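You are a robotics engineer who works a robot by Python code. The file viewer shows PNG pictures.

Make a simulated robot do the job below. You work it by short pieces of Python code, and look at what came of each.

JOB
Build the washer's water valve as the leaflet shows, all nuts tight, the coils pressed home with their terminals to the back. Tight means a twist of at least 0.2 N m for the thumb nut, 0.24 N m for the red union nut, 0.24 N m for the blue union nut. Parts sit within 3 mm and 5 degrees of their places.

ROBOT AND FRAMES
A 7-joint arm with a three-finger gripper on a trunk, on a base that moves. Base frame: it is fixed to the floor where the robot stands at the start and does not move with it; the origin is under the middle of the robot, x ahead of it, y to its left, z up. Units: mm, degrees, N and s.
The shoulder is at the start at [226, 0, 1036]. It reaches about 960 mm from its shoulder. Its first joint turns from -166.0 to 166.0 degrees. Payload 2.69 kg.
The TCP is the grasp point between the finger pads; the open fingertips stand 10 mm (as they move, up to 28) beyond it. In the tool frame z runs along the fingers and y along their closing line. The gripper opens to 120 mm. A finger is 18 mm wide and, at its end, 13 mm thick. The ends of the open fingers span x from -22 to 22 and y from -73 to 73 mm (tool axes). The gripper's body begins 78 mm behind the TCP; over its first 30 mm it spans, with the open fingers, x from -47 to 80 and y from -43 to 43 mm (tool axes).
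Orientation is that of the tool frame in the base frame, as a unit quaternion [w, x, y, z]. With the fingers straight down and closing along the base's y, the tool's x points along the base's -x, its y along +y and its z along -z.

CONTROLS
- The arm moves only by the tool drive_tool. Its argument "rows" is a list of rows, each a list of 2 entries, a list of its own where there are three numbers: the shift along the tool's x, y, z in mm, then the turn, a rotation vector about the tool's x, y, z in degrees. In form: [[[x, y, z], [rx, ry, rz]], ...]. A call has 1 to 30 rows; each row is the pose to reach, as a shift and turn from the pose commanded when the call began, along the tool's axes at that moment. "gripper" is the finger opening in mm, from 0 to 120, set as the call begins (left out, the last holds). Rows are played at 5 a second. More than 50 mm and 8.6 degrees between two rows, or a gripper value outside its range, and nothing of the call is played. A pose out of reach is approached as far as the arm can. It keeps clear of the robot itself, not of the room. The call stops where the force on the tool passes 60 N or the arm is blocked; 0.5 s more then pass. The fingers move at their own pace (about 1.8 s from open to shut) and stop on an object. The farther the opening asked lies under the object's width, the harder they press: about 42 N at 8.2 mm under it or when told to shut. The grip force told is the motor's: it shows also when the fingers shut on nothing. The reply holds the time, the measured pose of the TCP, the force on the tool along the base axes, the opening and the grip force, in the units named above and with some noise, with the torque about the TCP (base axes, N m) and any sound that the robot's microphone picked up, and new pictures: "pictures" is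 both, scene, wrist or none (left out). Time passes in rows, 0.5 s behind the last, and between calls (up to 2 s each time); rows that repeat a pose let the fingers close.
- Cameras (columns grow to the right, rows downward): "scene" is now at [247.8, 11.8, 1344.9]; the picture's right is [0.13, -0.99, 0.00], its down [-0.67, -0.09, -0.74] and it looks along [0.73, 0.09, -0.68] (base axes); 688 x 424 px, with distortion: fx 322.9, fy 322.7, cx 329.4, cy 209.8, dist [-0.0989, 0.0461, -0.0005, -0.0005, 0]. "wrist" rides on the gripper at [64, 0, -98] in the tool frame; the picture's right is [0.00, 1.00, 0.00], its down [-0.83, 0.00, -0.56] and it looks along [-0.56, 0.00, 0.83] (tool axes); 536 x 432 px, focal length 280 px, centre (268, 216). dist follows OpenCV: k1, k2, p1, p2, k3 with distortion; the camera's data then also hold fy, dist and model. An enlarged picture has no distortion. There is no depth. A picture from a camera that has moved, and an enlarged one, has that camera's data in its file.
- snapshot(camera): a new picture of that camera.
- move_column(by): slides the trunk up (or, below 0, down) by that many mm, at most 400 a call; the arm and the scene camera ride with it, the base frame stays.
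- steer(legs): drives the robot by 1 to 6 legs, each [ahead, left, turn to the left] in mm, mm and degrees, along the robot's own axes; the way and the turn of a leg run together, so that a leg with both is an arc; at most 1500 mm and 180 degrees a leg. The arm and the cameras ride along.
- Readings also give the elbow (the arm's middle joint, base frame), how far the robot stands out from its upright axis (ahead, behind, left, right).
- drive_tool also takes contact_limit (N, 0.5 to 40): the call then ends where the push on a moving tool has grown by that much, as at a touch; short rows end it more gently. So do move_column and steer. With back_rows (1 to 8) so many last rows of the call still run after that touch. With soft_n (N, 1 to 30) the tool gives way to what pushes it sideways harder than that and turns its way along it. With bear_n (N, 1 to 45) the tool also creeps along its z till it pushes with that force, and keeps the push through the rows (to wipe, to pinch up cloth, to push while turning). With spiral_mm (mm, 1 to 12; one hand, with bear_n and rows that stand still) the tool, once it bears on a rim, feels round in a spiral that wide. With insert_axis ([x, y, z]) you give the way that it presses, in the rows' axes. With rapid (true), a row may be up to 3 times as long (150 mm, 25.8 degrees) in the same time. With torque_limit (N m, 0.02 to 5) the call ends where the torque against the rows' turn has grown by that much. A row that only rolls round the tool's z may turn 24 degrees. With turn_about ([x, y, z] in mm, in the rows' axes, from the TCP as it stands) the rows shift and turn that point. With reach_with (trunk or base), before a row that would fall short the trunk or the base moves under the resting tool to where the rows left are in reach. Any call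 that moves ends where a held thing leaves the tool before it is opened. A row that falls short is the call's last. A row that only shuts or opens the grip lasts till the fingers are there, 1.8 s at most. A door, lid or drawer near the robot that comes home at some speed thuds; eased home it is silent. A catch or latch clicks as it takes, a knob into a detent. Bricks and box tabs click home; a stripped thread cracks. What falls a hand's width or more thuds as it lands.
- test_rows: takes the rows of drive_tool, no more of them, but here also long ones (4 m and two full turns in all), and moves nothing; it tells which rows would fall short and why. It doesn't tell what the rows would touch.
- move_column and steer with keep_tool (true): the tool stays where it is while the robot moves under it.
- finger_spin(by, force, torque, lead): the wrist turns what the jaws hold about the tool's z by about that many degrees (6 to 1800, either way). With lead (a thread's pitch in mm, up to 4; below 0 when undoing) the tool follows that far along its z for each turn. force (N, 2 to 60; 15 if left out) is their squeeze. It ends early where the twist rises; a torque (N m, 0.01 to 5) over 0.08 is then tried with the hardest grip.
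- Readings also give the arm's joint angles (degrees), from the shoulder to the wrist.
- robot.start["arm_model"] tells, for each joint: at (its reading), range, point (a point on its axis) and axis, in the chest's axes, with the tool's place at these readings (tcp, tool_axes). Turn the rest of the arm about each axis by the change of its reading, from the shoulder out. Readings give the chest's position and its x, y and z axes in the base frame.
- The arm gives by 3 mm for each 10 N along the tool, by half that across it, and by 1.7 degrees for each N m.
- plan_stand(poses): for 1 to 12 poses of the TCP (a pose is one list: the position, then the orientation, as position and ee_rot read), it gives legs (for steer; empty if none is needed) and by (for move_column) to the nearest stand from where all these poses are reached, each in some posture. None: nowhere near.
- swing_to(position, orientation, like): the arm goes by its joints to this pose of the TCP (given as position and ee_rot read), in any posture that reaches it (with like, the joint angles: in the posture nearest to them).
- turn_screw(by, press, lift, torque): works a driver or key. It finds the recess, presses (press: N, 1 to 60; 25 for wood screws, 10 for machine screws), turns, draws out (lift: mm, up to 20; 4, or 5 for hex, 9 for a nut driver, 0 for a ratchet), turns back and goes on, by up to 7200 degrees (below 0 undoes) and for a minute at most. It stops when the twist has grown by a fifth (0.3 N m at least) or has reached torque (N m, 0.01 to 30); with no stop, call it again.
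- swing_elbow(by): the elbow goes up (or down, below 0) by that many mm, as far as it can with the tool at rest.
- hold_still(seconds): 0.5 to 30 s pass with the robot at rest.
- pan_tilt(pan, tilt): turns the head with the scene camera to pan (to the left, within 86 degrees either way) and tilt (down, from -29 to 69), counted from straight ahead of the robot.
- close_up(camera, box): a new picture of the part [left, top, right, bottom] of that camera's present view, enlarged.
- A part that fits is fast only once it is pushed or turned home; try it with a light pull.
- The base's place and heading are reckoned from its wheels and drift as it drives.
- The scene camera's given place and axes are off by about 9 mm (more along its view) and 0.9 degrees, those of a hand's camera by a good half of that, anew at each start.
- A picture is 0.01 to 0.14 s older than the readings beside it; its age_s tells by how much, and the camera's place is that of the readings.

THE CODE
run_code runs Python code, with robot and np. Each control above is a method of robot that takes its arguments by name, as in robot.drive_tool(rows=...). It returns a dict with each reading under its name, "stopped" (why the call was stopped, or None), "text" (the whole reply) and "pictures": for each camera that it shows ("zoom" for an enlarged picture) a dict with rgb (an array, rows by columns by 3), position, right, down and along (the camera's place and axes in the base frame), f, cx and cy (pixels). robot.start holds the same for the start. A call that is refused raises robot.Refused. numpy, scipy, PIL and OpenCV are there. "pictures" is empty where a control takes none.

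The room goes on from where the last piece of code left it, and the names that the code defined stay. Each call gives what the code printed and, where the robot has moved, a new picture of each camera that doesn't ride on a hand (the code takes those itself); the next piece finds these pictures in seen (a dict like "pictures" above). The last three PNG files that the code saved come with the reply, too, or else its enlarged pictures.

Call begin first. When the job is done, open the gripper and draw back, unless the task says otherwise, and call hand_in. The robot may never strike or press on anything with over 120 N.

Request:
begin()

```text
The code runs in /workdir/runs/start0.
clock: 0.0
position: [523.9, 312.5, 1101.9]
ee_rot: [0.001, 0.0, 1.0, 0.0]
contact_force: [1.1, -0.1, 0.3]
moment: [0.02, 0.0, 0.0]
finger_gap: 119.9
grip_force: 0.0
joint angles: [-99.3, 108.9, 59.7, 98.2, -115.4, -115.2, -9.8]
elbow: [202.3, 332.8, 1166.3]
trunk travel left (down, up): [-613.0, 0.0]
robot x, y, heading: [-5.0, -0.0, 0.0]
stands out: [569.0, 306.0, 405.0, 306.0]
chest position: [127.5, -0.4, 1035.6]
chest axes: [[1.0, 0.0, 0.0], [0.0, 1.0, 0.0], [0.0, 0.0, 1.0]]
head pan, tilt: [7.3, 42.6]
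at 0 s; pictures: scene
```

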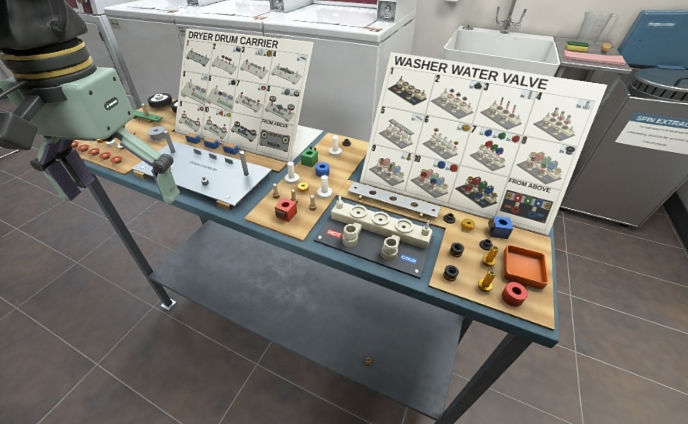

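```python
import numpy as np, cv2, os
from PIL import Image
print(robot.start.keys())
print(robot.start['arm_model'])
def save(p,name):
    Image.fromarray(p['rgb']).save(name)
r=robot.close_up(camera='scene',box=[355,45,605,245]); 
print(r['text']); z=r['pictures']['zoom']; print(z['rgb'].shape); save(z,'a.png')
r=robot.close_up(camera='scene',box=[240,125,570,335]); z=r['pictures']['zoom']; save(z,'b.png')
```

```text
dict_keys(['stopped', 'text', 'clock', 'position', 'ee_rot', 'contact_force', 'moment', 'finger_gap', 'grip_force', 'joint angles', 'elbow', 'trunk travel left (down, up)', 'robot x, y, heading', 'stands out', 'chest position', 'chest axes', 'head pan, tilt', 'pictures', 'arm_model'])
{'at': [-99.26, 108.93, 59.72, 98.15, -115.39, -115.16, -9.81], 'range': [[-164.0, 164.0], [-66.0, 124.0], [-147.0, 147.0], [2.0, 147.0], [-164.0, 164.0], [-115.0, 115.0], [-172.0, 172.0]], 'point': [[100.0, 0.0, 100.0], [100.0, 0.0, 0.0], [83.6, 100.8, 35.0], [76.2, 335.3, 133.6], [178.0, 350.0, 196.4], [396.2, 312.2, 300.7], [396.2, 312.2, 230.7]], 'axis': [[0.0, 0.0, -1.0], [0.987, 0.161, 0.0], [-0.1522, 0.9336, 0.3244], [0.4525, 0.3577, -0.8169], [0.8914, -0.1546, 0.4261], [-0.1704, -0.9854, -0.001], [0.0011, 0.0008, -1.0]], 'slides': [False, False, False, False, False, False, False], 'tcp': [396.4, 312.3, 65.3], 'tool_axes': [[-1.0, 0.0001, -0.0011], [0.0001, 1.0, 0.0008], [0.0011, 0.0008, -1.0]]}
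1.99 times; it has an f, cx and cy of its own
(420, 688, 3)
at 0 s; pictures: a.png, b.png
```

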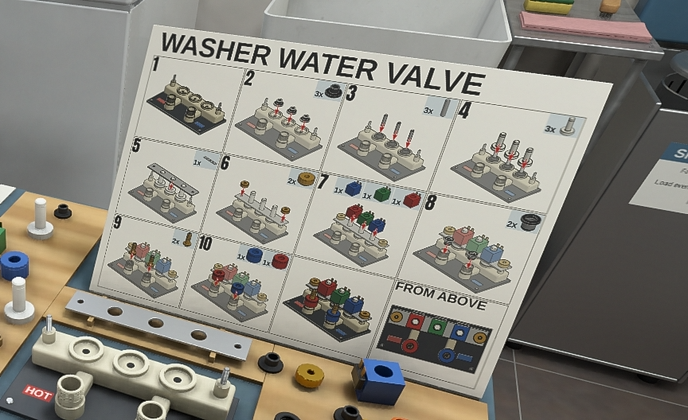

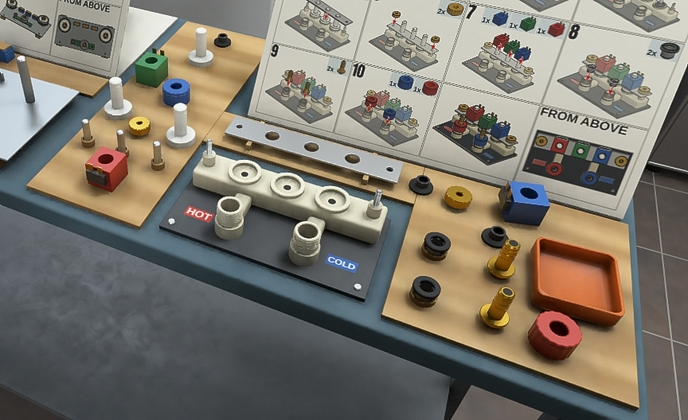

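```python
def zoom(cam,box,name=None):
    r=robot.close_up(camera=cam,box=box); z=r['pictures']['zoom']
    if name: save(z,name)
    return z
zs=[]
for b in [[378,66,478,126],[470,75,590,145],[368,108,478,173],[465,125,580,195],[360,150,470,215],[450,165,565,235]]:
    zs.append(zoom('scene',b)['rgb']); print(zs[-1].shape)
def stack(ims,name,axis=0):
    if axis==0:
        w=max(i.shape[1] for i in ims); ims=[np.pad(i,((0,0),(0,w-i.shape[1]),(0,0))) for i in ims]
    else:
        h=max(i.shape[0] for i in ims); ims=[np.pad(i,((0,h-i.shape[0]),(0,0),(0,0))) for i in ims]
    Image.fromarray(np.concatenate(ims,axis)).save(name)
stack(zs[0:2],'a.png',1);stack(zs[2:4],'b.png',1);stack(zs[4:6],'c.png',1)
```

```text
(420, 688, 3)
(420, 688, 3)
(420, 688, 3)
(420, 688, 3)
(420, 688, 3)
(420, 688, 3)
at 0 s; pictures: a.png, b.png, c.png
```

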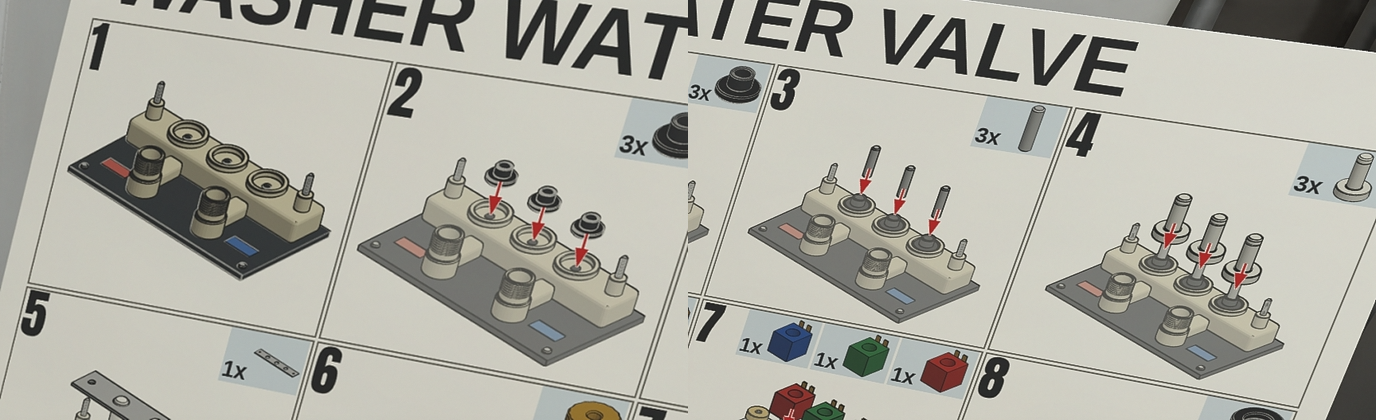

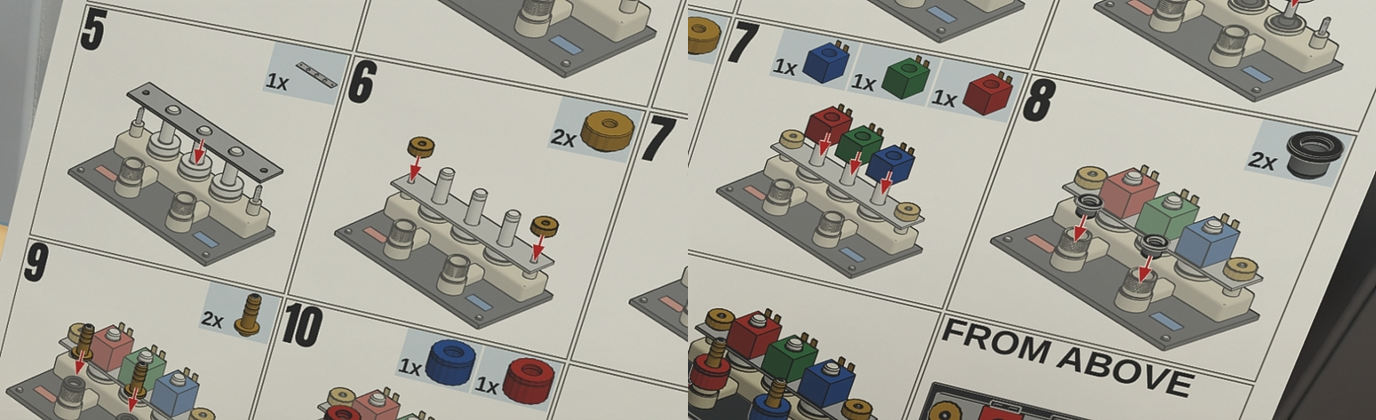

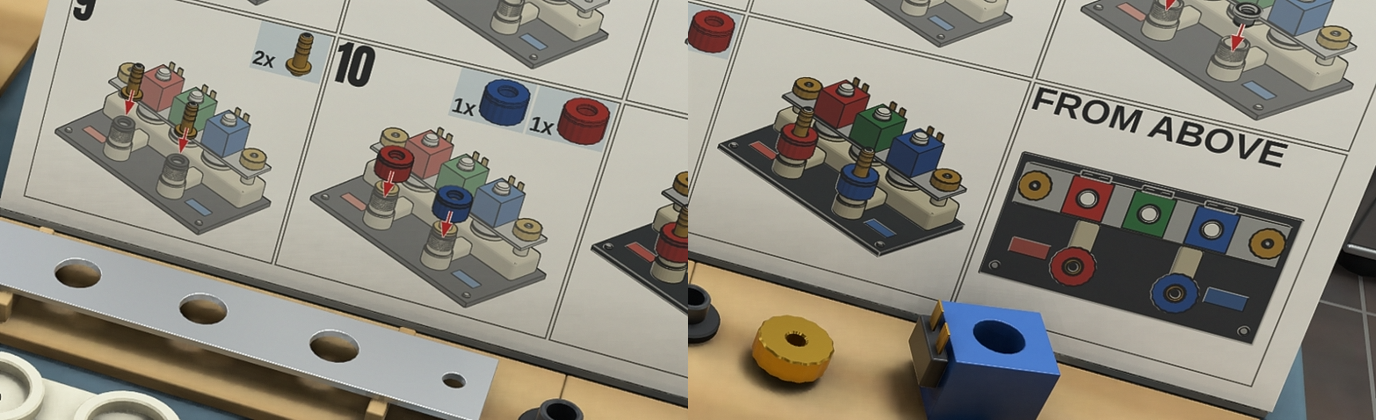

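```python
zs=[]
for b in [[270,130,360,190],[250,175,340,230],[430,205,530,260],[435,245,555,315],[318,190,440,285],[345,345,395,375]]:
    zs.append(zoom('scene',b)['rgb'])
stack(zs[0:2],'a.png',1);stack(zs[2:4],'b.png',1);stack(zs[4:6],'c.png',1)
```

```text
at 0 s; pictures: a.png, b.png, c.png
```

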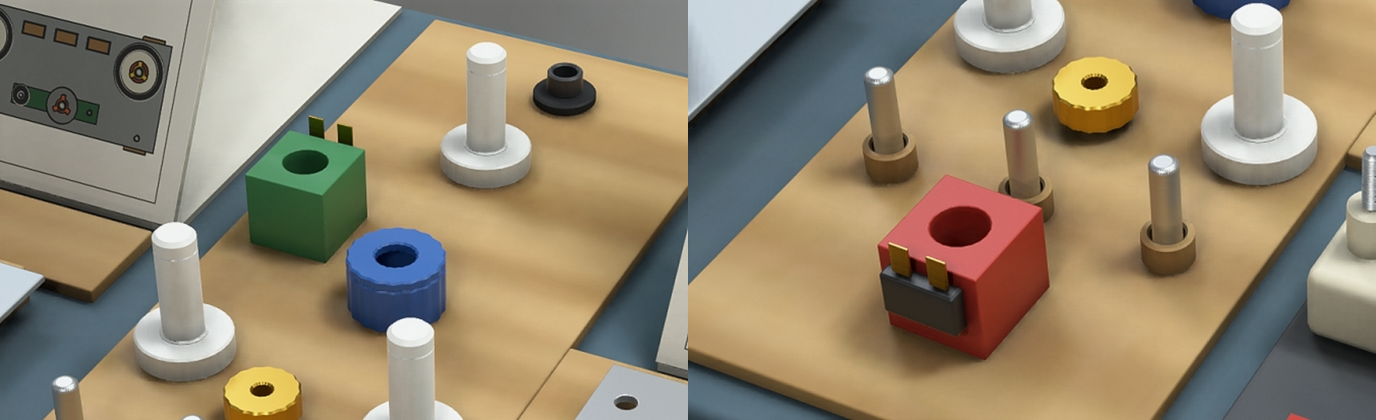

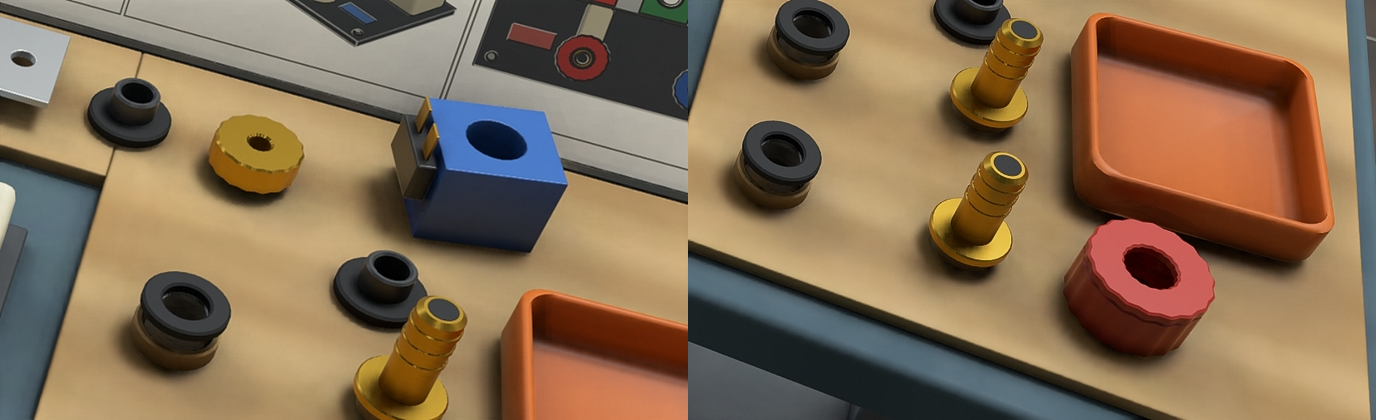

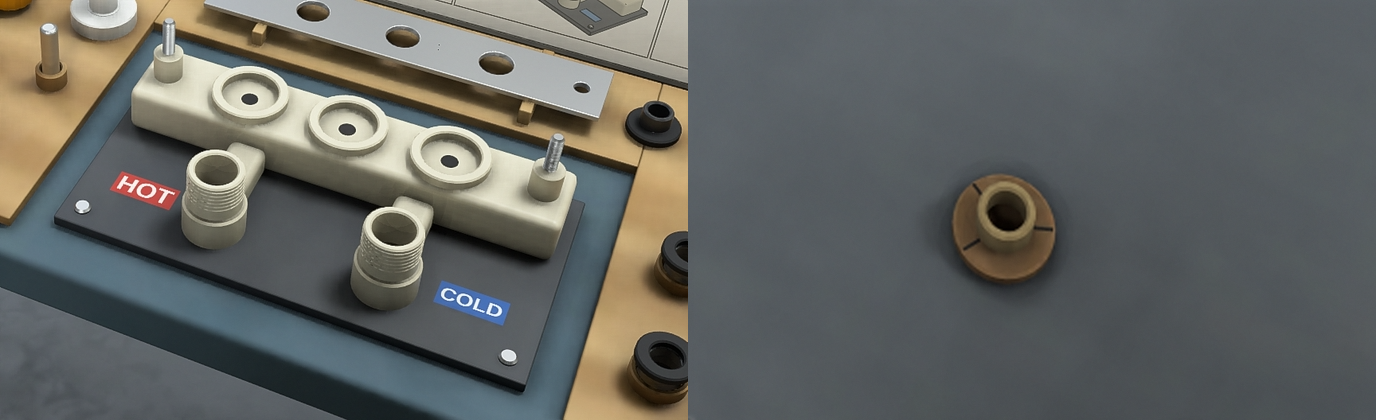

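```python
from scipy.spatial.transform import Rotation as Rot
r=robot.snapshot(camera='wrist'); print(r['text']); p=r['pictures']['wrist']; print({k:v for k,v in p.items() if k!='rgb'}); save(p,'a.png')
r=robot.snapshot(camera='scene'); p=r['pictures']['scene']; print({k:v for k,v in p.items() if k!='rgb'}); S0=p
z=zoom('scene',[0,60,240,220],'b.png'); print({k:v for k,v in z.items() if k!='rgb'})
print({k:v for k,v in r.items() if k not in('pictures','text')})
```

```text
taken
{'position': array([ 457.9,  311.2, 1200.1]), 'right': array([-3.2e-03,  1.0e+00,  8.0e-04]), 'down': array([0.8307, 0.0022, 0.5567]), 'along': array([ 0.5567,  0.0025, -0.8307]), 'f': 280.3, 'cx': 268.0, 'cy': 216.0, 'age_s': 0.12}
{'position': array([ 247.8,   11.8, 1344.9]), 'right': array([ 0.1274, -0.9919,  0.    ]), 'down': array([-0.6719, -0.0863, -0.7356]), 'along': array([ 0.7296,  0.0937, -0.6774]), 'f': 322.9, 'cx': 329.4, 'cy': 209.8, 'fy': 322.7, 'dist': array([-0.0989,  0.0461, -0.0005, -0.0005,  0.    ]), 'model': 'radial', 'age_s': 0.097}
{'position': array([ 247.8,   11.8, 1344.9]), 'right': array([ 0.1274, -0.9919,  0.    ]), 'down': array([-0.6719, -0.0863, -0.7356]), 'along': array([ 0.7296,  0.0937, -0.6774]), 'f': 808.0, 'cx': 890.9, 'cy': 393.0, 'age_s': 0.097}
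{'stopped': None, 'taken': ''}
at 0 s; pictures: a.png, b.png
```

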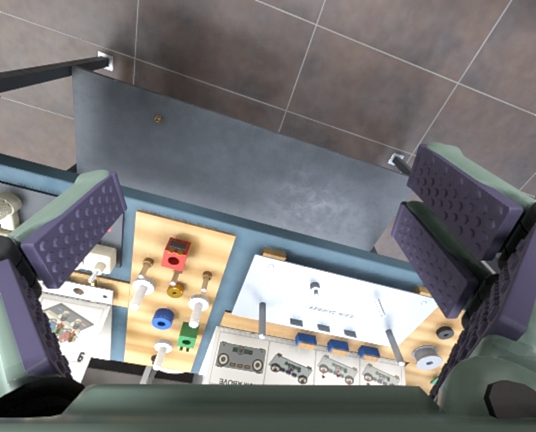

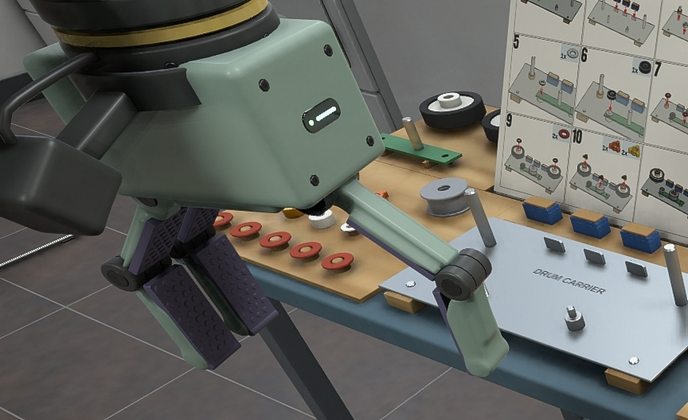

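```python
def ray(p,u,v):
    if 'dist' in p:
        K=np.array([[p['f'],0,p['cx']],[0,p.get('fy',p['f']),p['cy']],[0,0,1.]])
        x,y=cv2.undistortPoints(np.array([[[u,v]]],float),K,np.array(p['dist'],float))[0,0]
    else:
        x=(u-p['cx'])/p['f']; y=(v-p['cy'])/p['f']
    d=np.array(p['right'])*x+np.array(p['down'])*y+np.array(p['along'])
    return np.array(p['position'],float),d/np.linalg.norm(d)
def onz(p,u,v,z):
    o,d=ray(p,u,v); return o+d*(z-o[2])/d[2]
def tri(rays):
    A=np.zeros((3,3));b=np.zeros(3)
    for o,d in rays:
        M=np.eye(3)-np.outer(d,d);A+=M;b+=M@o
    x=np.linalg.solve(A,b)
    return x,[round(float(np.linalg.norm(np.cross(x-o,d))),2) for o,d in rays]
def proj(p,X):
    X=np.array(X,float)-p['position']; c=np.array([X@p['right'],X@p['down'],X@p['along']])
    if 'dist' in p:
        K=np.array([[p['f'],0,p['cx']],[0,p.get('fy',p['f']),p['cy']],[0,0,1.]])
        return cv2.projectPoints(c[None],np.zeros(3),np.zeros(3),K,np.array(p['dist'],float))[0][0,0]
    return np.array([p['cx']+p['f']*c[0]/c[2],p['cy']+p['f']*c[1]/c[2]])
np.set_printoptions(precision=2,suppress=True,linewidth=160)
W0=robot.snapshot(camera='wrist')['pictures']['wrist']
for n,s,w in [('matcorner',(304.5,239),(136,211)),('matc2',(244.5,219),(236,235)),('redhole',(286.5,204.5),(175,256)),('ynut',(303,185.5),(175,290)),('blue',(322,166),(162,320))]:
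    print(n,tri([ray(S0,*s),ray(W0,*w)]))
for n,s in [('tableFR',(554,346)),('tableF',(245,228)),('matFR',(554,328)),('baseFL',(314,240)),('baseFR',(418,277)),('leafBL',(359,180)),('leafBR',(549,235))]:
    print(n,onz(S0,*s,860))
```

```text
matcorner (array([681.22, 118.8 , 855.01]), [0.3, 0.3])
matc2 (array([727.58, 262.23, 850.43]), [0.63, 0.63])
redhole (array([748.93, 170.09, 880.63]), [2.67, 2.67])
ynut (array([837.25, 150.91, 867.45]), [0.95, 0.95])
blue (array([910.21, 115.76, 875.68]), [1.36, 1.36])
tableFR [ 501.04 -311.95  860.  ]
tableF [691.38 247.63 860.  ]
matFR [ 532.62 -323.39  860.  ]
baseFL [676.98  98.19 860.  ]
baseFR [ 610.89 -104.68  860.  ]
leafBL [887.14  20.23 860.  ]
leafBR [ 750.88 -393.05  860.  ]
at 0 s; pictures: none, as the robot has not moved
```

```python
r=robot.steer(legs=[[120,160,0],[0,0,-18.7]]); print(r['text'])
r=robot.pan_tilt(pan=0,tilt=48); print(r['text'])
print({k:v for k,v in r.items() if k not in('pictures','text')})
```

```text
clock: 2.8
position: [717.3, 285.9, 1101.4]
ee_rot: [-0.001, 0.164, 0.987, 0.002]
contact_force: [0.5, -0.5, 0.1]
moment: [0.05, 0.03, -0.02]
finger_gap: 119.9
grip_force: 0.0
joint angles: [-99.2, 109.0, 59.8, 98.2, -115.3, -115.2, -9.8]
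elbow: [421.1, 410.6, 1168.8]
trunk travel left (down, up): [-613.0, 0.0]
robot x, y, heading: [123.0, 157.7, -18.7]
stands out: [570.0, 306.0, 404.0, 306.0]
chest position: [239.6, 118.6, 1035.3]
chest axes: [[0.9463, -0.3233, -0.0003], [0.3233, 0.9463, 0.0005], [0.0001, -0.0006, 1.0]]
head pan, tilt: [7.3, 42.6]
clock: 3.9
position: [716.6, 287.2, 1101.2]
ee_rot: [0.001, 0.165, 0.986, 0.0]
contact_force: [-0.6, 0.5, 0.1]
moment: [0.02, -0.01, 0.0]
finger_gap: 119.9
grip_force: 0.1
joint angles: [-99.3, 108.9, 59.7, 98.2, -115.4, -115.2, -9.8]
elbow: [419.0, 414.9, 1172.5]
trunk travel left (down, up): [-613.0, 0.0]
robot x, y, heading: [123.0, 157.7, -18.7]
stands out: [569.0, 306.0, 405.0, 306.0]
chest position: [239.6, 119.1, 1035.4]
chest axes: [[0.9464, -0.3231, 0.0], [0.3231, 0.9464, 0.0], [0.0, 0.0, 1.0]]
head pan, tilt: [0.1, 48.0]
{'stopped': None, 'clock': 3.9, 'position': [716.6, 287.2, 1101.2], 'ee_rot': [0.001, 0.165, 0.986, 0.0], 'contact_force': [-0.6, 0.5, 0.1], 'moment': [0.02, -0.01, 0.0], 'finger_gap': 119.9, 'grip_force': 0.1, 'joint angles': [-99.3, 108.9, 59.7, 98.2, -115.4, -115.2, -9.8], 'elbow': [419.0, 414.9, 1172.5], 'trunk travel left (down, up)': [-613.0, 0.0], 'robot x, y, heading': [123.0, 157.7, -18.7], 'stands out': [569.0, 306.0, 405.0, 306.0], 'chest position': [239.6, 119.1, 1035.4], 'chest axes': [[0.9464, -0.3231, 0.0], [0.3231, 0.9464, 0.0], [0.0, 0.0, 1.0]], 'head pan, tilt': [0.1, 48.0]}
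at 4 s; pictures: scene
```

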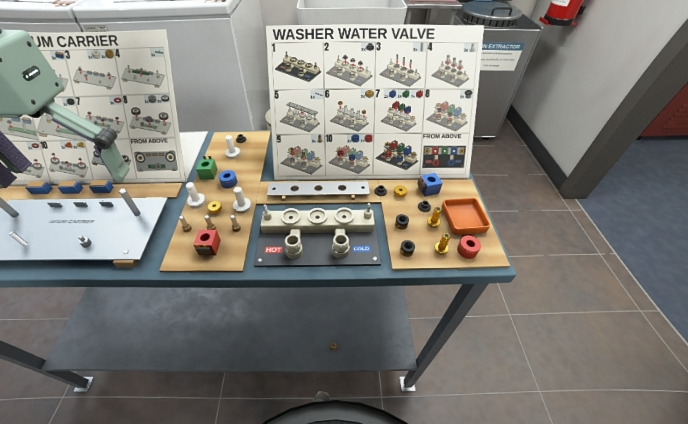

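```python
TH=-18.85
RW=Rot.from_euler('z',TH,degrees=True).as_matrix()   # W->base
def toW(p):
    p=dict(p)
    for k in('position','right','down','along'): p[k]=RW.T@np.array(p[k],float)
    return p
def q2R(q): return Rot.from_quat([q[1],q[2],q[3],q[0]]).as_matrix()
def R2q(R):
    q=Rot.from_matrix(R).as_quat(); return [q[3],q[0],q[1],q[2]]
R0=np.diag([-1.,1,-1])
def ori(yaw=0,pitch=0,roll=0):
    return Rot.from_euler('z',yaw,degrees=True).as_matrix()@R0@Rot.from_euler('YX',[pitch,roll],degrees=True).as_matrix()
class St: pass
st=St()
def upd(r):
    st.r=r; st.p=RW.T@np.array(r['position']); st.R=RW.T@q2R(r['ee_rot'])
    st.F=RW.T@np.array(r['contact_force']); st.M=RW.T@np.array(r['moment']); st.gap=r['finger_gap']; st.gf=r['grip_force']; st.q=np.array(r['joint angles'])
    return r
def yawof(R): return np.degrees(np.arctan2(-R[0,1],R[1,1]))
def show(tag=''):
    extra=[l for l in st.r['text'].split('\n') if not any(l.startswith(k) for k in('clock','position','ee_rot','contact_force','moment','finger_gap','grip_force','joint angles','elbow','trunk','robot x','stands out','chest','head pan'))]
    print(tag,'p',st.p,'yaw %.1f'%yawof(st.R),'tilt',np.degrees(st.R[:2,2]),'F',st.F,'M',st.M,'gap',st.gap,'gf',st.gf,'q',st.q.round(0),'|',st.r['stopped'],extra)
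def snap(cam='wrist',name=None):
    p=toW(robot.snapshot(camera=cam)['pictures'][cam])
    if name: save(p,name)
    return p
def zoom(cam,box,name=None):
    z=toW(robot.close_up(camera=cam,box=[float(b) for b in box])['pictures']['zoom'])
    if name: save(z,name)
    return z
P=[]
for i in range(6):
    upd(robot.hold_still(seconds=0.5)); show(); P.append(st.p)
print(st.r['text'])
st.cp=np.mean(P,0); st.cR=st.R.copy()
upd(robot.drive_tool(rows=[[[0,0,0],[0,0,0]]]*3,gripper=10)); show()
w=snap('wrist','a.png'); z=zoom('wrist',[190,140,346,300],'b.png'); z=zoom('scene',[0,90,160,200],'c.png')
```

```text
 p [ 585.38  503.32 1101.2 ] yaw -0.2 tilt [0.11 0.02] F [ 0.79 -0.47  0.5 ] M [-0.05 -0.02  0.  ] gap 119.9 gf 0.0 q [ -99.  109.   60.   98. -115. -115.  -10.] | None ['mean force: [-0.02, 0.2, 0.12]']
 p [ 585.38  503.32 1101.2 ] yaw -0.2 tilt [0.11 0.02] F [0.16 0.16 0.1 ] M [-0.    0.01  0.  ] gap 119.9 gf 0.0 q [ -99.  109.   60.   98. -115. -115.  -10.] | None ['mean force: [0.05, -0.4, -0.03]']
 p [ 585.38  503.32 1101.2 ] yaw -0.2 tilt [0.11 0.02] F [-0.4 -1.3  0.7] M [ 0.03  0.02 -0.03] gap 119.9 gf 0.1 q [ -99.  109.   60.   98. -115. -115.  -10.] | None ['mean force: [0.12, 0.01, -0.05]']
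 p [ 585.38  503.32 1101.2 ] yaw -0.2 tilt [0.11 0.02] F [-0.13  0.06 -0.9 ] M [ 0.01 -0.02  0.03] gap 119.9 gf 0.0 q [ -99.  109.   60.   98. -115. -115.  -10.] | None ['mean force: [-0.06, 0.01, 0.37]']
 p [ 585.38  503.32 1101.2 ] yaw -0.2 tilt [0.11 0.02] F [0.03 0.22 0.5 ] M [0.03 0.02 0.  ] gap 119.9 gf 0.0 q [ -99.  109.   60.   98. -115. -115.  -10.] | None ['mean force: [0.1, -0.32, 0.1]']
 p [ 585.38  503.32 1101.2 ] yaw -0.2 tilt [0.11 0.02] F [ 0.76 -0.69  0.2 ] M [0.01 0.   0.  ] gap 119.9 gf 0.0 q [ -99.  109.   60.   98. -115. -115.  -10.] | None ['mean force: [-0.38, 0.01, -0.31]']
clock: 6.9
position: [716.6, 287.2, 1101.2]
ee_rot: [0.001, 0.165, 0.986, 0.0]
contact_force: [0.5, -0.9, 0.2]
mean force: [-0.38, 0.01, -0.31]
moment: [0.01, 0.0, 0.0]
finger_gap: 119.9
grip_force: 0.0
joint angles: [-99.3, 108.9, 59.7, 98.2, -115.4, -115.2, -9.8]
elbow: [419.0, 414.9, 1172.5]
trunk travel left (down, up): [-613.0, 0.0]
robot x, y, heading: [123.0, 157.7, -18.7]
stands out: [569.0, 306.0, 405.0, 306.0]
chest position: [239.6, 119.1, 1035.4]
chest axes: [[0.9464, -0.3231, 0.0], [0.3231, 0.9464, 0.0], [0.0, 0.0, 1.0]]
head pan, tilt: [0.1, 48.0]
 p [ 585.38  503.32 1101.2 ] yaw -0.2 tilt [0.11 0.02] F [0.38 0.13 0.5 ] M [ 0.03 -0.01 -0.01] gap 10.3 gf 0.0 q [ -99.  109.   60.   98. -115. -115.  -10.] | None ['mean force: [-0.03, 0.13, 0.08]', "joints allow a turn about the tool's z of: [180.0, -20.0]"]
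at 9 s; pictures: scene, a.png, b.png, c.png
```

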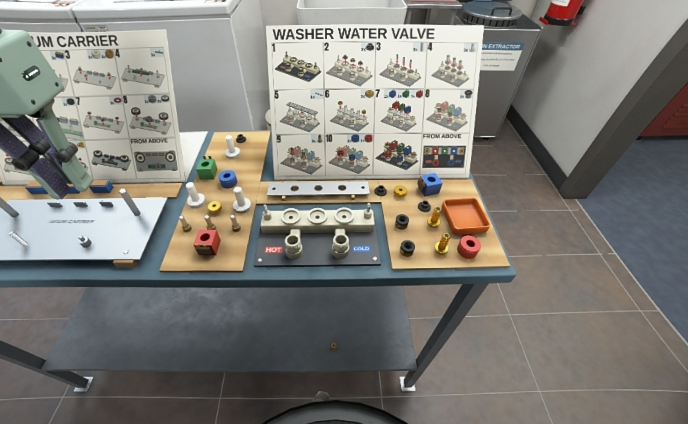

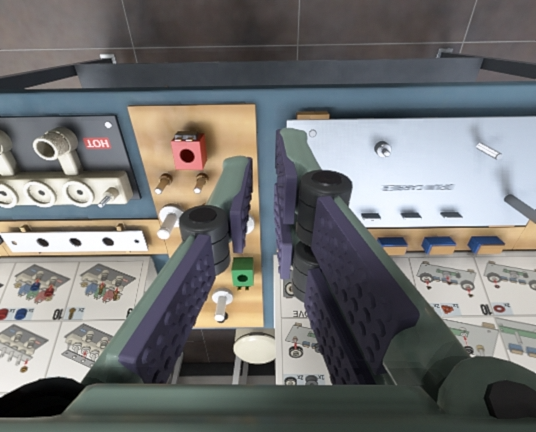

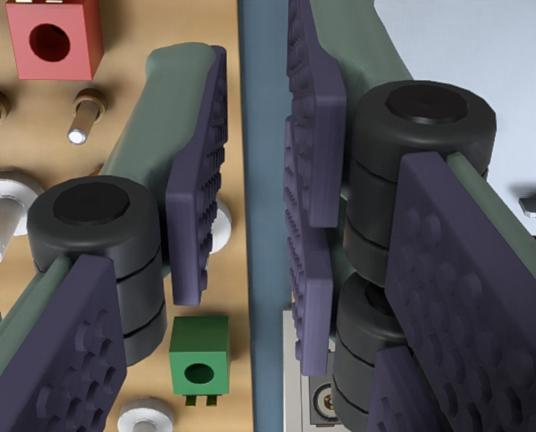

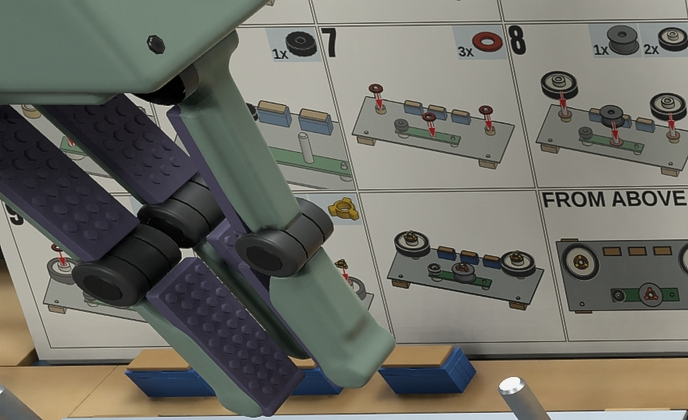

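```python
from scipy.spatial.transform import Slerp
def mkrows(p0,R_0,wps,step=40,astep=8):
    rows=[];pc,Rc=p0,R_0
    for p1,R1 in wps:
        p1=np.array(p1,float)
        rv=Rot.from_matrix(Rc.T@R1).as_rotvec()
        n=max(1,int(np.ceil(max(np.linalg.norm(p1-pc)/step,np.degrees(np.linalg.norm(rv))/astep)-1e-6)))
        for i in range(1,n+1):
            s=i/n; p=pc+(p1-pc)*s; R=Rc@Rot.from_rotvec(rv*s).as_matrix()
            rows.append((p,R))
        pc,Rc=p1,R1
    return rows
def rel(rows):
    return [[list(map(float,st.cR.T@(p-st.cp))),list(map(float,np.degrees(Rot.from_matrix(st.cR.T@R).as_rotvec())))] for p,R in rows]
def play(rows,**kw):
    r=upd(robot.drive_tool(rows=rel(rows),**kw))
    if r['stopped'] or 'short' in r['text'] or 'bear_n' in kw or 'soft_n' in kw:
        st.cp=st.p.copy(); st.cR=st.R.copy()
    else:
        st.cp,st.cR=rows[-1][0].copy(),rows[-1][1].copy()
    return r
def go(p=None,R=None,step=40,astep=8,hold=0,fix=True,v=True,**kw):
    p=st.tp.copy() if p is None else np.array(p,float)
    R=st.tR if R is None else R
    if np.isscalar(R): R=ori(R)
    st.tp,st.tR=p.copy(),R.copy()
    rows=mkrows(st.cp,st.cR,[(p,R)],step,astep); rows+= [rows[-1]]*hold
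    while rows:
        r=play(rows[:30],**kw); rows=rows[30:]
        if r['stopped'] or 'short' in r['text']:
            show('STOP'); return r
    if fix: settle()
    if v: show('go')
    return st.r
def settle(tol=0.15,atol=0.15,n=3):
    # closed loop on the measured pose (free air only)
    for i in range(n):
        e=st.tp-st.p; a=Rot.from_matrix(st.tR@st.R.T).as_rotvec()
        if np.linalg.norm(e)<tol and np.degrees(np.linalg.norm(a))<atol: break
        if np.linalg.norm(e)>8 or np.degrees(np.linalg.norm(a))>4: print('big error',e,np.degrees(a)); break
        p=st.cp+e; R=Rot.from_rotvec(a).as_matrix()@st.cR
        play([(p,R)]*2)
        st.cp=st.tp.copy(); st.cR=st.tR.copy()
def test(p,R):
    if np.isscalar(R): R=ori(R)
    return robot.test_rows(rows=rel([(np.array(p,float),R)]))['text']
st.tp=st.p.copy(); st.tR=ori(0)
S1=snap('scene')
for n,s in dict(farDia=(241,139),tube1=(231,152),green=(206,173),red=(206,247),seatM=(317,218),redNut=(469,249),blueCoil=(430,188),plate=(318,190),leafB=(375,180),edge=(350,277)).items():
    print(n,onz(S1,*s,860))
print(test([600,200,1020],0))
r=go([600,200,1060],0,fix=False,gripper=70)
r=go([600,200,980],0,fix=False); print(st.cp-st.p)
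settle(); show()
w=snap('wrist','a.png')
```

```text
farDia [973.85 413.55 860.  ]
tube1 [921.35 427.8  860.  ]
green [845.89 469.04 860.  ]
red [643.15 416.17 860.  ]
seatM [713.42 215.38 860.  ]
redNut [639.03 -63.21 860.  ]
blueCoil [797.93 -23.66 860.  ]
plate [790.95 215.39 860.  ]
leafB [822.24  92.35 860.  ]
edge [582.96 156.49 860.  ]
every row is in reach
go p [ 600.32  198.93 1058.8 ] yaw 0.2 tilt [-0.06  0.34] F [-0.35  0.41  0.7 ] M [-0.01 -0.    0.01] gap 70.0 gf 0.1 q [ -74.  116.   57.  123. -130. -100.  -60.] | None ["joints allow a turn about the tool's z of: [240.0, 0.0]"]
go p [600.89 199.44 979.3 ] yaw 0.1 tilt [-0.13  0.09] F [-0.51  0.88 -0.8 ] M [ 0.02 -0.03  0.01] gap 70.0 gf 0.1 q [ -74.  110.   66.  132. -121.  -94.  -63.] | None ["joints allow a turn about the tool's z of: [240.0, -20.0]"]
[-0.89  0.56  0.7 ]
 p [600.45 198.55 979.9 ] yaw 0.2 tilt [0.34 0.06] F [ 0.06 -0.19  0.  ] M [0.01 0.01 0.  ] gap 70.0 gf 0.0 q [ -74.  110.   65.  132. -121.  -94.  -63.] | None ["joints allow a turn about the tool's z of: [240.0, -20.0]"]
at 14 s; pictures: scene, a.png
```

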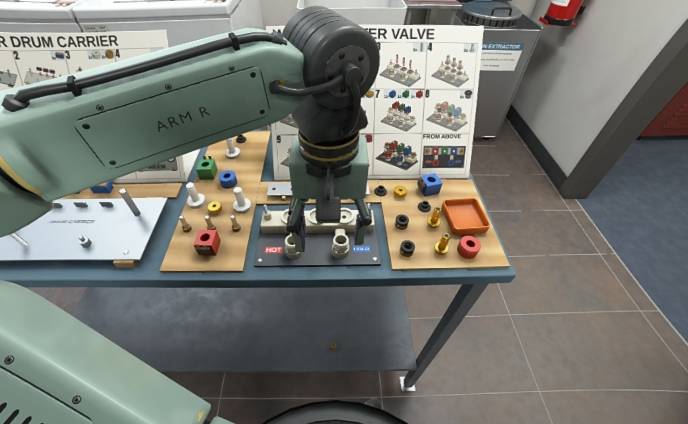

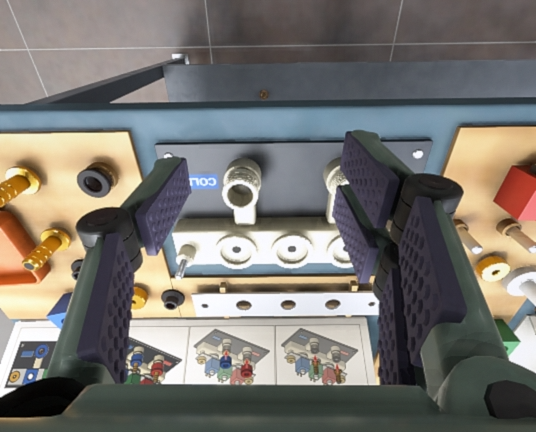

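```python
def raw(d,n=2,rv=(0,0,0),**kw):
    p0=st.p.copy()
    upd(robot.drive_tool(rows=[[list(map(float,st.cR.T@np.array(d,float))),list(rv)]]*n,**kw))
    print(d,n,'->',st.p-p0,st.p,'yaw %.2f'%yawof(st.R),np.degrees(st.R[:2,2]),st.r['clock'])
for d,n in [([0,0,0],1),([0,0,0],5),([0,1,0],2),([0,0,0],2),([0,1,0],2),([0,1,0],2),([0,-1,0],2),([0,-1,0],2),([0,-1,0],2),([1,0,0],2),([1,0,0],2),([-1,0,0],2),([-1,0,0],2),([0,0,1],2),([0,0,1],2),([0,0,-1],2),([0,0,-1],2),([0,0,0],10)]:
    raw(d,n)
```

```text
[0, 0, 0] 1 -> [-0.13  0.06  0.  ] [600.33 198.61 979.9 ] yaw 0.21 [0.32 0.17] 13.8
[0, 0, 0] 5 -> [0.  0.  0.1] [600.33 198.61 980.  ] yaw 0.21 [0.32 0.17] 14.9
[0, 1, 0] 2 -> [-1.06  2.17  0.3 ] [599.27 200.79 980.3 ] yaw 0.21 [0.32 0.17] 15.4
[0, 0, 0] 2 -> [0.09 0.03 0.1 ] [599.36 200.82 980.4 ] yaw 0.21 [0.32 0.17] 15.9
[0, 1, 0] 2 -> [ 0.98 -0.09 -0.4 ] [600.34 200.73 980.  ] yaw 0.21 [0.32 0.17] 16.4
[0, 1, 0] 2 -> [0.15 1.74 0.5 ] [600.49 202.47 980.5 ] yaw 0.21 [0.32 0.17] 16.9
[0, -1, 0] 2 -> [ 0.57 -0.75  1.2 ] [601.06 201.72 981.7 ] yaw 0.21 [0.32 0.17] 17.4
[0, -1, 0] 2 -> [ 0.02 -2.21 -0.7 ] [601.08 199.5  981.  ] yaw 0.21 [0.32 0.17] 17.9
[0, -1, 0] 2 -> [-1.58 -0.64 -0.5 ] [599.5  198.86 980.5 ] yaw 0.21 [0.32 0.17] 18.4
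[1, 0, 0] 2 -> [1.73 0.8  0.2 ] [601.24 199.66 980.7 ] yaw 0.21 [0.32 0.17] 18.9
[1, 0, 0] 2 -> [ 1.08 -0.69 -0.5 ] [602.32 198.97 980.2 ] yaw 0.21 [0.32 0.17] 19.4
[-1, 0, 0] 2 -> [-1.45 -0.07  0.6 ] [600.86 198.9  980.8 ] yaw 0.21 [0.32 0.17] 19.9
[-1, 0, 0] 2 -> [-0.    0.32 -0.5 ] [600.86 199.22 980.3 ] yaw -0.04 [0.45 0.07] 20.5
[0, 0, 1] 2 -> [-2.28  0.81  0.4 ] [598.58 200.02 980.7 ] yaw 0.21 [0.45 0.08] 20.9
[0, 0, 1] 2 -> [ 1.43 -0.78  2.2 ] [600.01 199.24 982.9 ] yaw 0.21 [0.45 0.08] 21.4
[0, 0, -1] 2 -> [-0.37 -0.76 -1.6 ] [599.63 198.48 981.3 ] yaw 0.21 [0.45 0.08] 21.9
[0, 0, -1] 2 -> [-1.17  0.02 -1.  ] [598.46 198.5  980.3 ] yaw 0.21 [0.45 0.08] 22.4
[0, 0, 0] 10 -> [0.  0.  0.1] [598.46 198.5  980.4 ] yaw 0.21 [0.45 0.08] 24.5
at 25 s; pictures: scene
```

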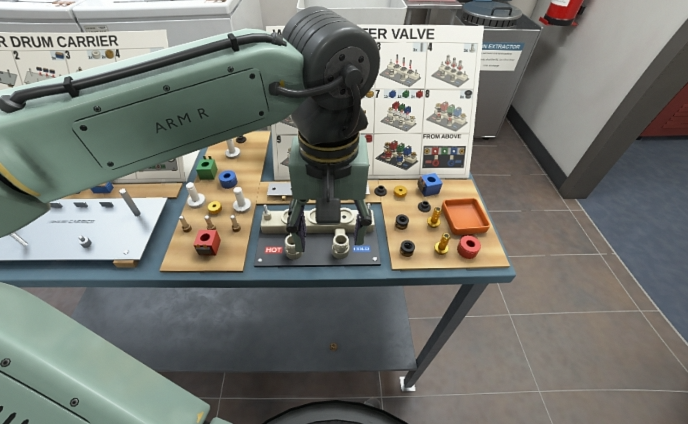

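```python
def darkblob(z,thr=None):
    g=cv2.cvtColor(z['rgb'],cv2.COLOR_RGB2GRAY).astype(float)
    m=(g<90).astype(np.uint8); n,l,s,c=cv2.connectedComponentsWithStats(m)
    h,w=g.shape
    k=min([i for i in range(1,n) if s[i,4]>100],key=lambda i:np.hypot(c[i,0]-w/2,c[i,1]-h/2))
    return c[k]
box=[290-44,250-36,290+44,250+36]
cum=np.zeros(3)
for d in [[0,0,0],[0,1,0],[0,1,0],[0,1,0],[0,-1,0],[0,-1,0],[0,-1,0],[1,0,0],[1,0,0],[-1,0,0],[-1,0,0],[0,0.3,0],[0,0.3,0],[0,0.3,0],[0,-0.9,0]]:
    upd(robot.drive_tool(rows=[[list(map(float,st.cR.T@np.array(d,float))),[0,0,0]]]*3)); cum+=d
    z=zoom('wrist',box); c=darkblob(z)
    if not np.any(d): z0=z; X0=onz(z,*c,880); p0=st.p.copy(); cam0=z['position']
    print(cum,'read',st.p-p0,'cam',z['position']-cam0,'img',(X0-onz(z0,*c,880))[:2],c,z['along']*100)
save(z,'a.png')
```

```text
[0. 0. 0.] read [0. 0. 0.] cam [0. 0. 0.] img [0. 0.] [278.34 203.92] [ 56.14   0.62 -82.75]
[0. 1. 0.] read [0. 0. 0.] cam [0. 0. 0.] img [-0.01  0.  ] [278.31 203.95] [ 56.14   0.62 -82.75]
[0. 2. 0.] read [ 1.82  2.1  -1.1 ] cam [1.25 1.91 1.  ] img [-0.54  1.54] [268.13 206.53] [ 56.18   0.44 -82.72]
[0. 3. 0.] read [ 1.02  3.52 -1.5 ] cam [0.74 3.1  1.3 ] img [-0.43  2.66] [260.9  205.99] [ 56.19   0.51 -82.72]
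[0. 2. 0.] read [ 2.39  1.98 -0.6 ] cam [0.33 1.8  1.3 ] img [-0.4   1.54] [268.2  205.88] [ 56.19   0.33 -82.72]
[0. 1. 0.] read [ 0.52  1.87 -1.3 ] cam [0.98 0.23 0.6 ] img [-0.44  0.46] [275.21 206.08] [ 56.07   0.51 -82.8 ]
[0. 0. 0.] read [2.02 0.58 0.4 ] cam [ 0.54 -0.66  0.8 ] img [-0.44 -0.62] [282.18 206.1 ] [ 56.12   0.54 -82.76]
[1. 0. 0.] read [ 3.16  0.66 -1.  ] cam [ 2.64 -1.85  0.  ] img [ 1.21 -0.55] [282.37 197.9 ] [ 56.13   0.61 -82.76]
[2. 0. 0.] read [ 4.02 -0.95  0.  ] cam [ 3.67 -0.54  0.5 ] img [ 2.28 -0.58] [282.97 192.56] [ 56.17   0.44 -82.73]
[1. 0. 0.] read [ 2.9  1.1 -0.6] cam [ 1.71 -0.05  0.5 ] img [ 1.34 -0.5 ] [282.08 197.24] [ 56.33   0.37 -82.62]
[0. 0. 0.] read [ 2.84  0.97 -0.4 ] cam [ 1.2  -0.12  1.1 ] img [ 0.22 -0.49] [281.6  202.86] [ 56.14   0.64 -82.75]
[0.  0.3 0. ] read [ 2.84  0.97 -0.4 ] cam [ 1.2  -0.12  1.1 ] img [ 0.24 -0.53] [281.88 202.76] [ 56.14   0.63 -82.76]
[0.  0.6 0. ] read [ 2.84  0.97 -0.4 ] cam [ 1.2  -0.12  1.1 ] img [ 0.21 -0.53] [281.85 202.9 ] [ 56.13   0.64 -82.76]
[0.  0.9 0. ] read [ 1.01  0.77 -0.8 ] cam [ 1.04  0.36 -0.2 ] img [0.24 0.55] [274.86 202.73] [ 56.11   0.46 -82.77]
[ 0. -0.  0.] read [ 3.07  0.31 -0.6 ] cam [ 1.84 -1.38  0.8 ] img [ 0.21 -0.51] [281.7  202.88] [ 56.05   0.42 -82.81]
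at 35 s; pictures: scene, a.png
```

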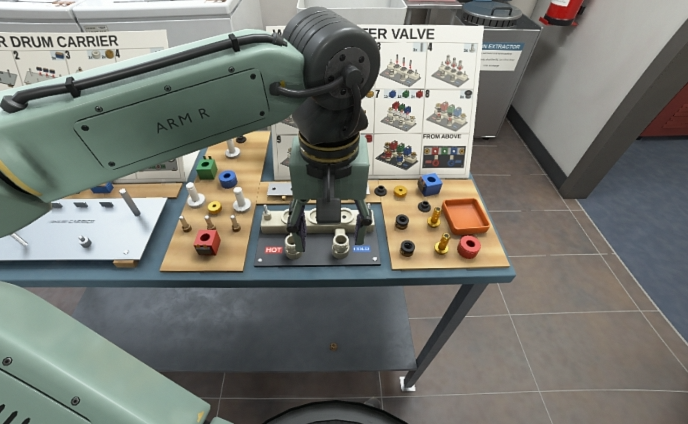

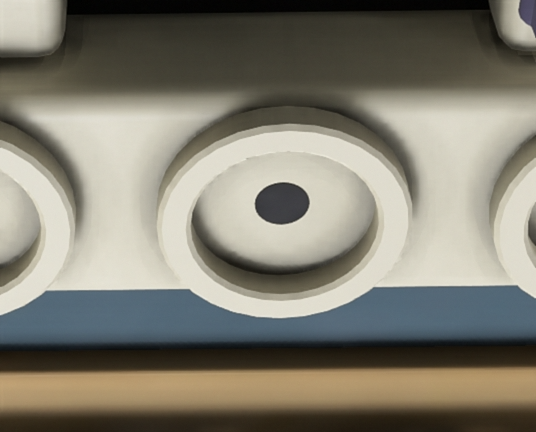

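```python
def skew(v): return np.array([[0,-v[2],v[1]],[v[2],0,-v[0]],[-v[1],v[0],0]])
SP,SA=0.65,np.radians(0.15)
def kreset(sp=2.0,sa=0.4):
    st.P=np.diag([sp**2]*3+[np.radians(sa)**2]*3)
def kupd():
    y=np.r_[st.p-st.cp,Rot.from_matrix(st.R@st.cR.T).as_rotvec()]
    st.innov=np.r_[y[:3],np.degrees(y[3:])]
    Rm=np.diag([SP**2]*3+[SA**2]*3); K=st.P@np.linalg.inv(st.P+Rm); dx=K@y
    st.P=(np.eye(6)-K)@st.P
    st.cp=st.cp+dx[:3]; st.cR=Rot.from_rotvec(dx[3:]).as_matrix()@st.cR
LOG=[]
def play(rows,meas=True,**kw):
    pprev=st.p.copy(); rr=rel(rows)
    r=upd(robot.drive_tool(rows=rr,**kw))
    odd=bool(r['stopped']) or 'short' in r['text'] or 'bear_n' in kw or 'soft_n' in kw
    LOG.append(dict(row=rr[-1],p=st.p.copy(),R=st.R.copy(),odd=odd))
    if odd:
        st.cp=st.p.copy(); st.cR=st.R.copy(); kreset(1.5,0.3)
    else:
        d=rows[-1][0]-st.cp
        A=np.eye(6); A[:3,3:]=-skew(d); st.P=A@st.P@A.T+np.diag([(0.03+0.0005*np.linalg.norm(d))**2]*3+[np.radians(0.005)**2]*3)
        st.cp,st.cR=rows[-1][0].copy(),rows[-1][1].copy()
        if meas and np.linalg.norm(st.p-pprev)>0.25 and np.linalg.norm(st.F)<3:
            if np.linalg.norm(st.p-st.cp)>3.5: print('innovation large',st.p-st.cp); kreset()
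            kupd()
    return r
def go(p=None,R=None,step=40,astep=8,hold=1,v=True,**kw):
    p=st.tp.copy() if p is None else np.array(p,float)
    R=st.tR if R is None else R
    if np.isscalar(R): R=ori(R)
    st.tp,st.tR=p.copy(),R.copy()
    rows=mkrows(st.cp,st.cR,[(p,R)],step,astep); rows+= [rows[-1]]*hold
    while rows:
        r=play(rows[:30],meas=len(rows)<=30,**kw); rows=rows[30:]
        if r['stopped'] or 'short' in r['text']:
            show('STOP'); return r
    if v: show('go')
    return st.r
def show(tag=''):
    extra=[l for l in st.r['text'].split('\n') if not any(l.startswith(k) for k in('clock','position','ee_rot','contact_force','moment','finger_gap','grip_force','joint angles','elbow','trunk','robot x','stands out','chest','head pan','joints allow'))]
    print(tag,'c',st.cp,'p',st.p,'yaw %.1f'%yawof(st.R),'tilt',np.degrees(st.R[:2,2]).round(1),'F',st.F.round(1),'M',st.M,'gap',st.gap,'gf',st.gf,'|',st.r['stopped'] or '',extra or '')
st.cp=st.p.copy(); st.cR=st.R.copy(); kreset()
go([600,200,990],0,gripper=120)
for p,y in [([640,200,990],0),([640,240,960],0),([680,215,960],0),([680,215,990],30),([680,215,990],-30),([690,215,990],-60),([690,215,960],0)]:
    go(p,y); print(st.innov,st.q, [l for l in st.r['text'].split('\n') if 'allow' in l])
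w=snap('wrist','a.png')
```

```text
go c [599.24 199.34 990.  ] p [599.15 199.27 990.  ] yaw -0.4 tilt [-0.2 -0.4] F [ 1.1 -0.6  0.2] M [0.02 0.02 0.03] gap 119.7 gf 1.3 |  
go c [639.7  200.7  989.77] p [639.36 201.58 989.6 ] yaw -0.4 tilt [-0.2  0.1] F [ 0.   0.9 -0.2] M [ 0.03  0.   -0.01] gap 119.7 gf 0.1 |  
[-0.64  1.58 -0.4   0.08  0.24 -0.38] [ -70.2  111.2   68.4  124.  -119.7  -95.   -58.8] ["joints allow a turn about the tool's z of: [240.0, -30.0]"]
go c [639.8  240.08 960.1 ] p [639.49 240.2  960.3 ] yaw 0.1 tilt [-0.1  0.1] F [-1.  -0.1 -0.2] M [-0.01  0.04  0.01] gap 119.7 gf 0.1 |  
[-0.51  0.2   0.3   0.09  0.13  0.09] [ -75.7  107.8   71.3  126.  -115.4  -94.1  -54.3] ["joints allow a turn about the tool's z of: [230.0, -40.0]"]
go c [680.6  214.96 960.43] p [682.34 214.67 961.5 ] yaw 0.2 tilt [0.2 0.2] F [ 0.4 -0.7 -0.3] M [ 0.01 -0.03  0.  ] gap 119.7 gf 0.0 |  
[ 2.34 -0.33  1.5   0.15 -0.21  0.21] [ -67.6  108.6   74.5  119.4 -113.5  -93.7  -55.3] ["joints allow a turn about the tool's z of: [230.0, -70.0]"]
go c [679.87 215.09 989.94] p [679.45 215.38 989.5 ] yaw 30.2 tilt [0.4 0.3] F [0.1 0.1 0.6] M [-0.01 -0.01  0.01] gap 119.7 gf 0.1 |  
[-0.55  0.38 -0.5   0.29 -0.37  0.21] [ -68.4  112.3   72.2  117.4 -117.5  -94.5  -83.9] ["joints allow a turn about the tool's z of: [260.0, -40.0]"]
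go c [679.94 214.94 989.91] p [679.68 214.71 989.4 ] yaw -30.2 tilt [ 0.2 -0.3] F [-0.7 -0.5 -0.8] M [-0.01  0.02 -0.02] gap 119.7 gf 0.0 |  
[-0.32 -0.29 -0.6  -0.25 -0.21 -0.18] [ -65.9  105.1   69.   117.5 -113.4 -100.6  -26.4] ["joints allow a turn about the tool's z of: [200.0, -80.0]"]
go c [689.91 215.1  990.02] p [689.35 215.8  990.2 ] yaw -60.3 tilt [-0.1 -0.2] F [-0.2  0.6  0.2] M [-0.    0.03 -0.04] gap 119.7 gf 0.0 |  
[-0.65  0.8   0.2  -0.21  0.08 -0.28] [ -64.2  104.2   68.9  115.2 -112.5 -102.1    4.1] ["joints allow a turn about the tool's z of: [170.0, -100.0]"]
go c [689.86 215.07 960.02] p [688.97 215.35 960.2 ] yaw 0.2 tilt [-0.   0.2] F [-0.8 -0.4 -0.7] M [-0.01 -0.03 -0.02] gap 119.7 gf 0.0 |  
[-1.03  0.35  0.2   0.23  0.04  0.21] [ -66.5  108.9   75.5  117.7 -113.3  -93.6  -54.5] ["joints allow a turn about the tool's z of: [230.0, -80.0]"]
at 45 s; pictures: scene, a.png
```

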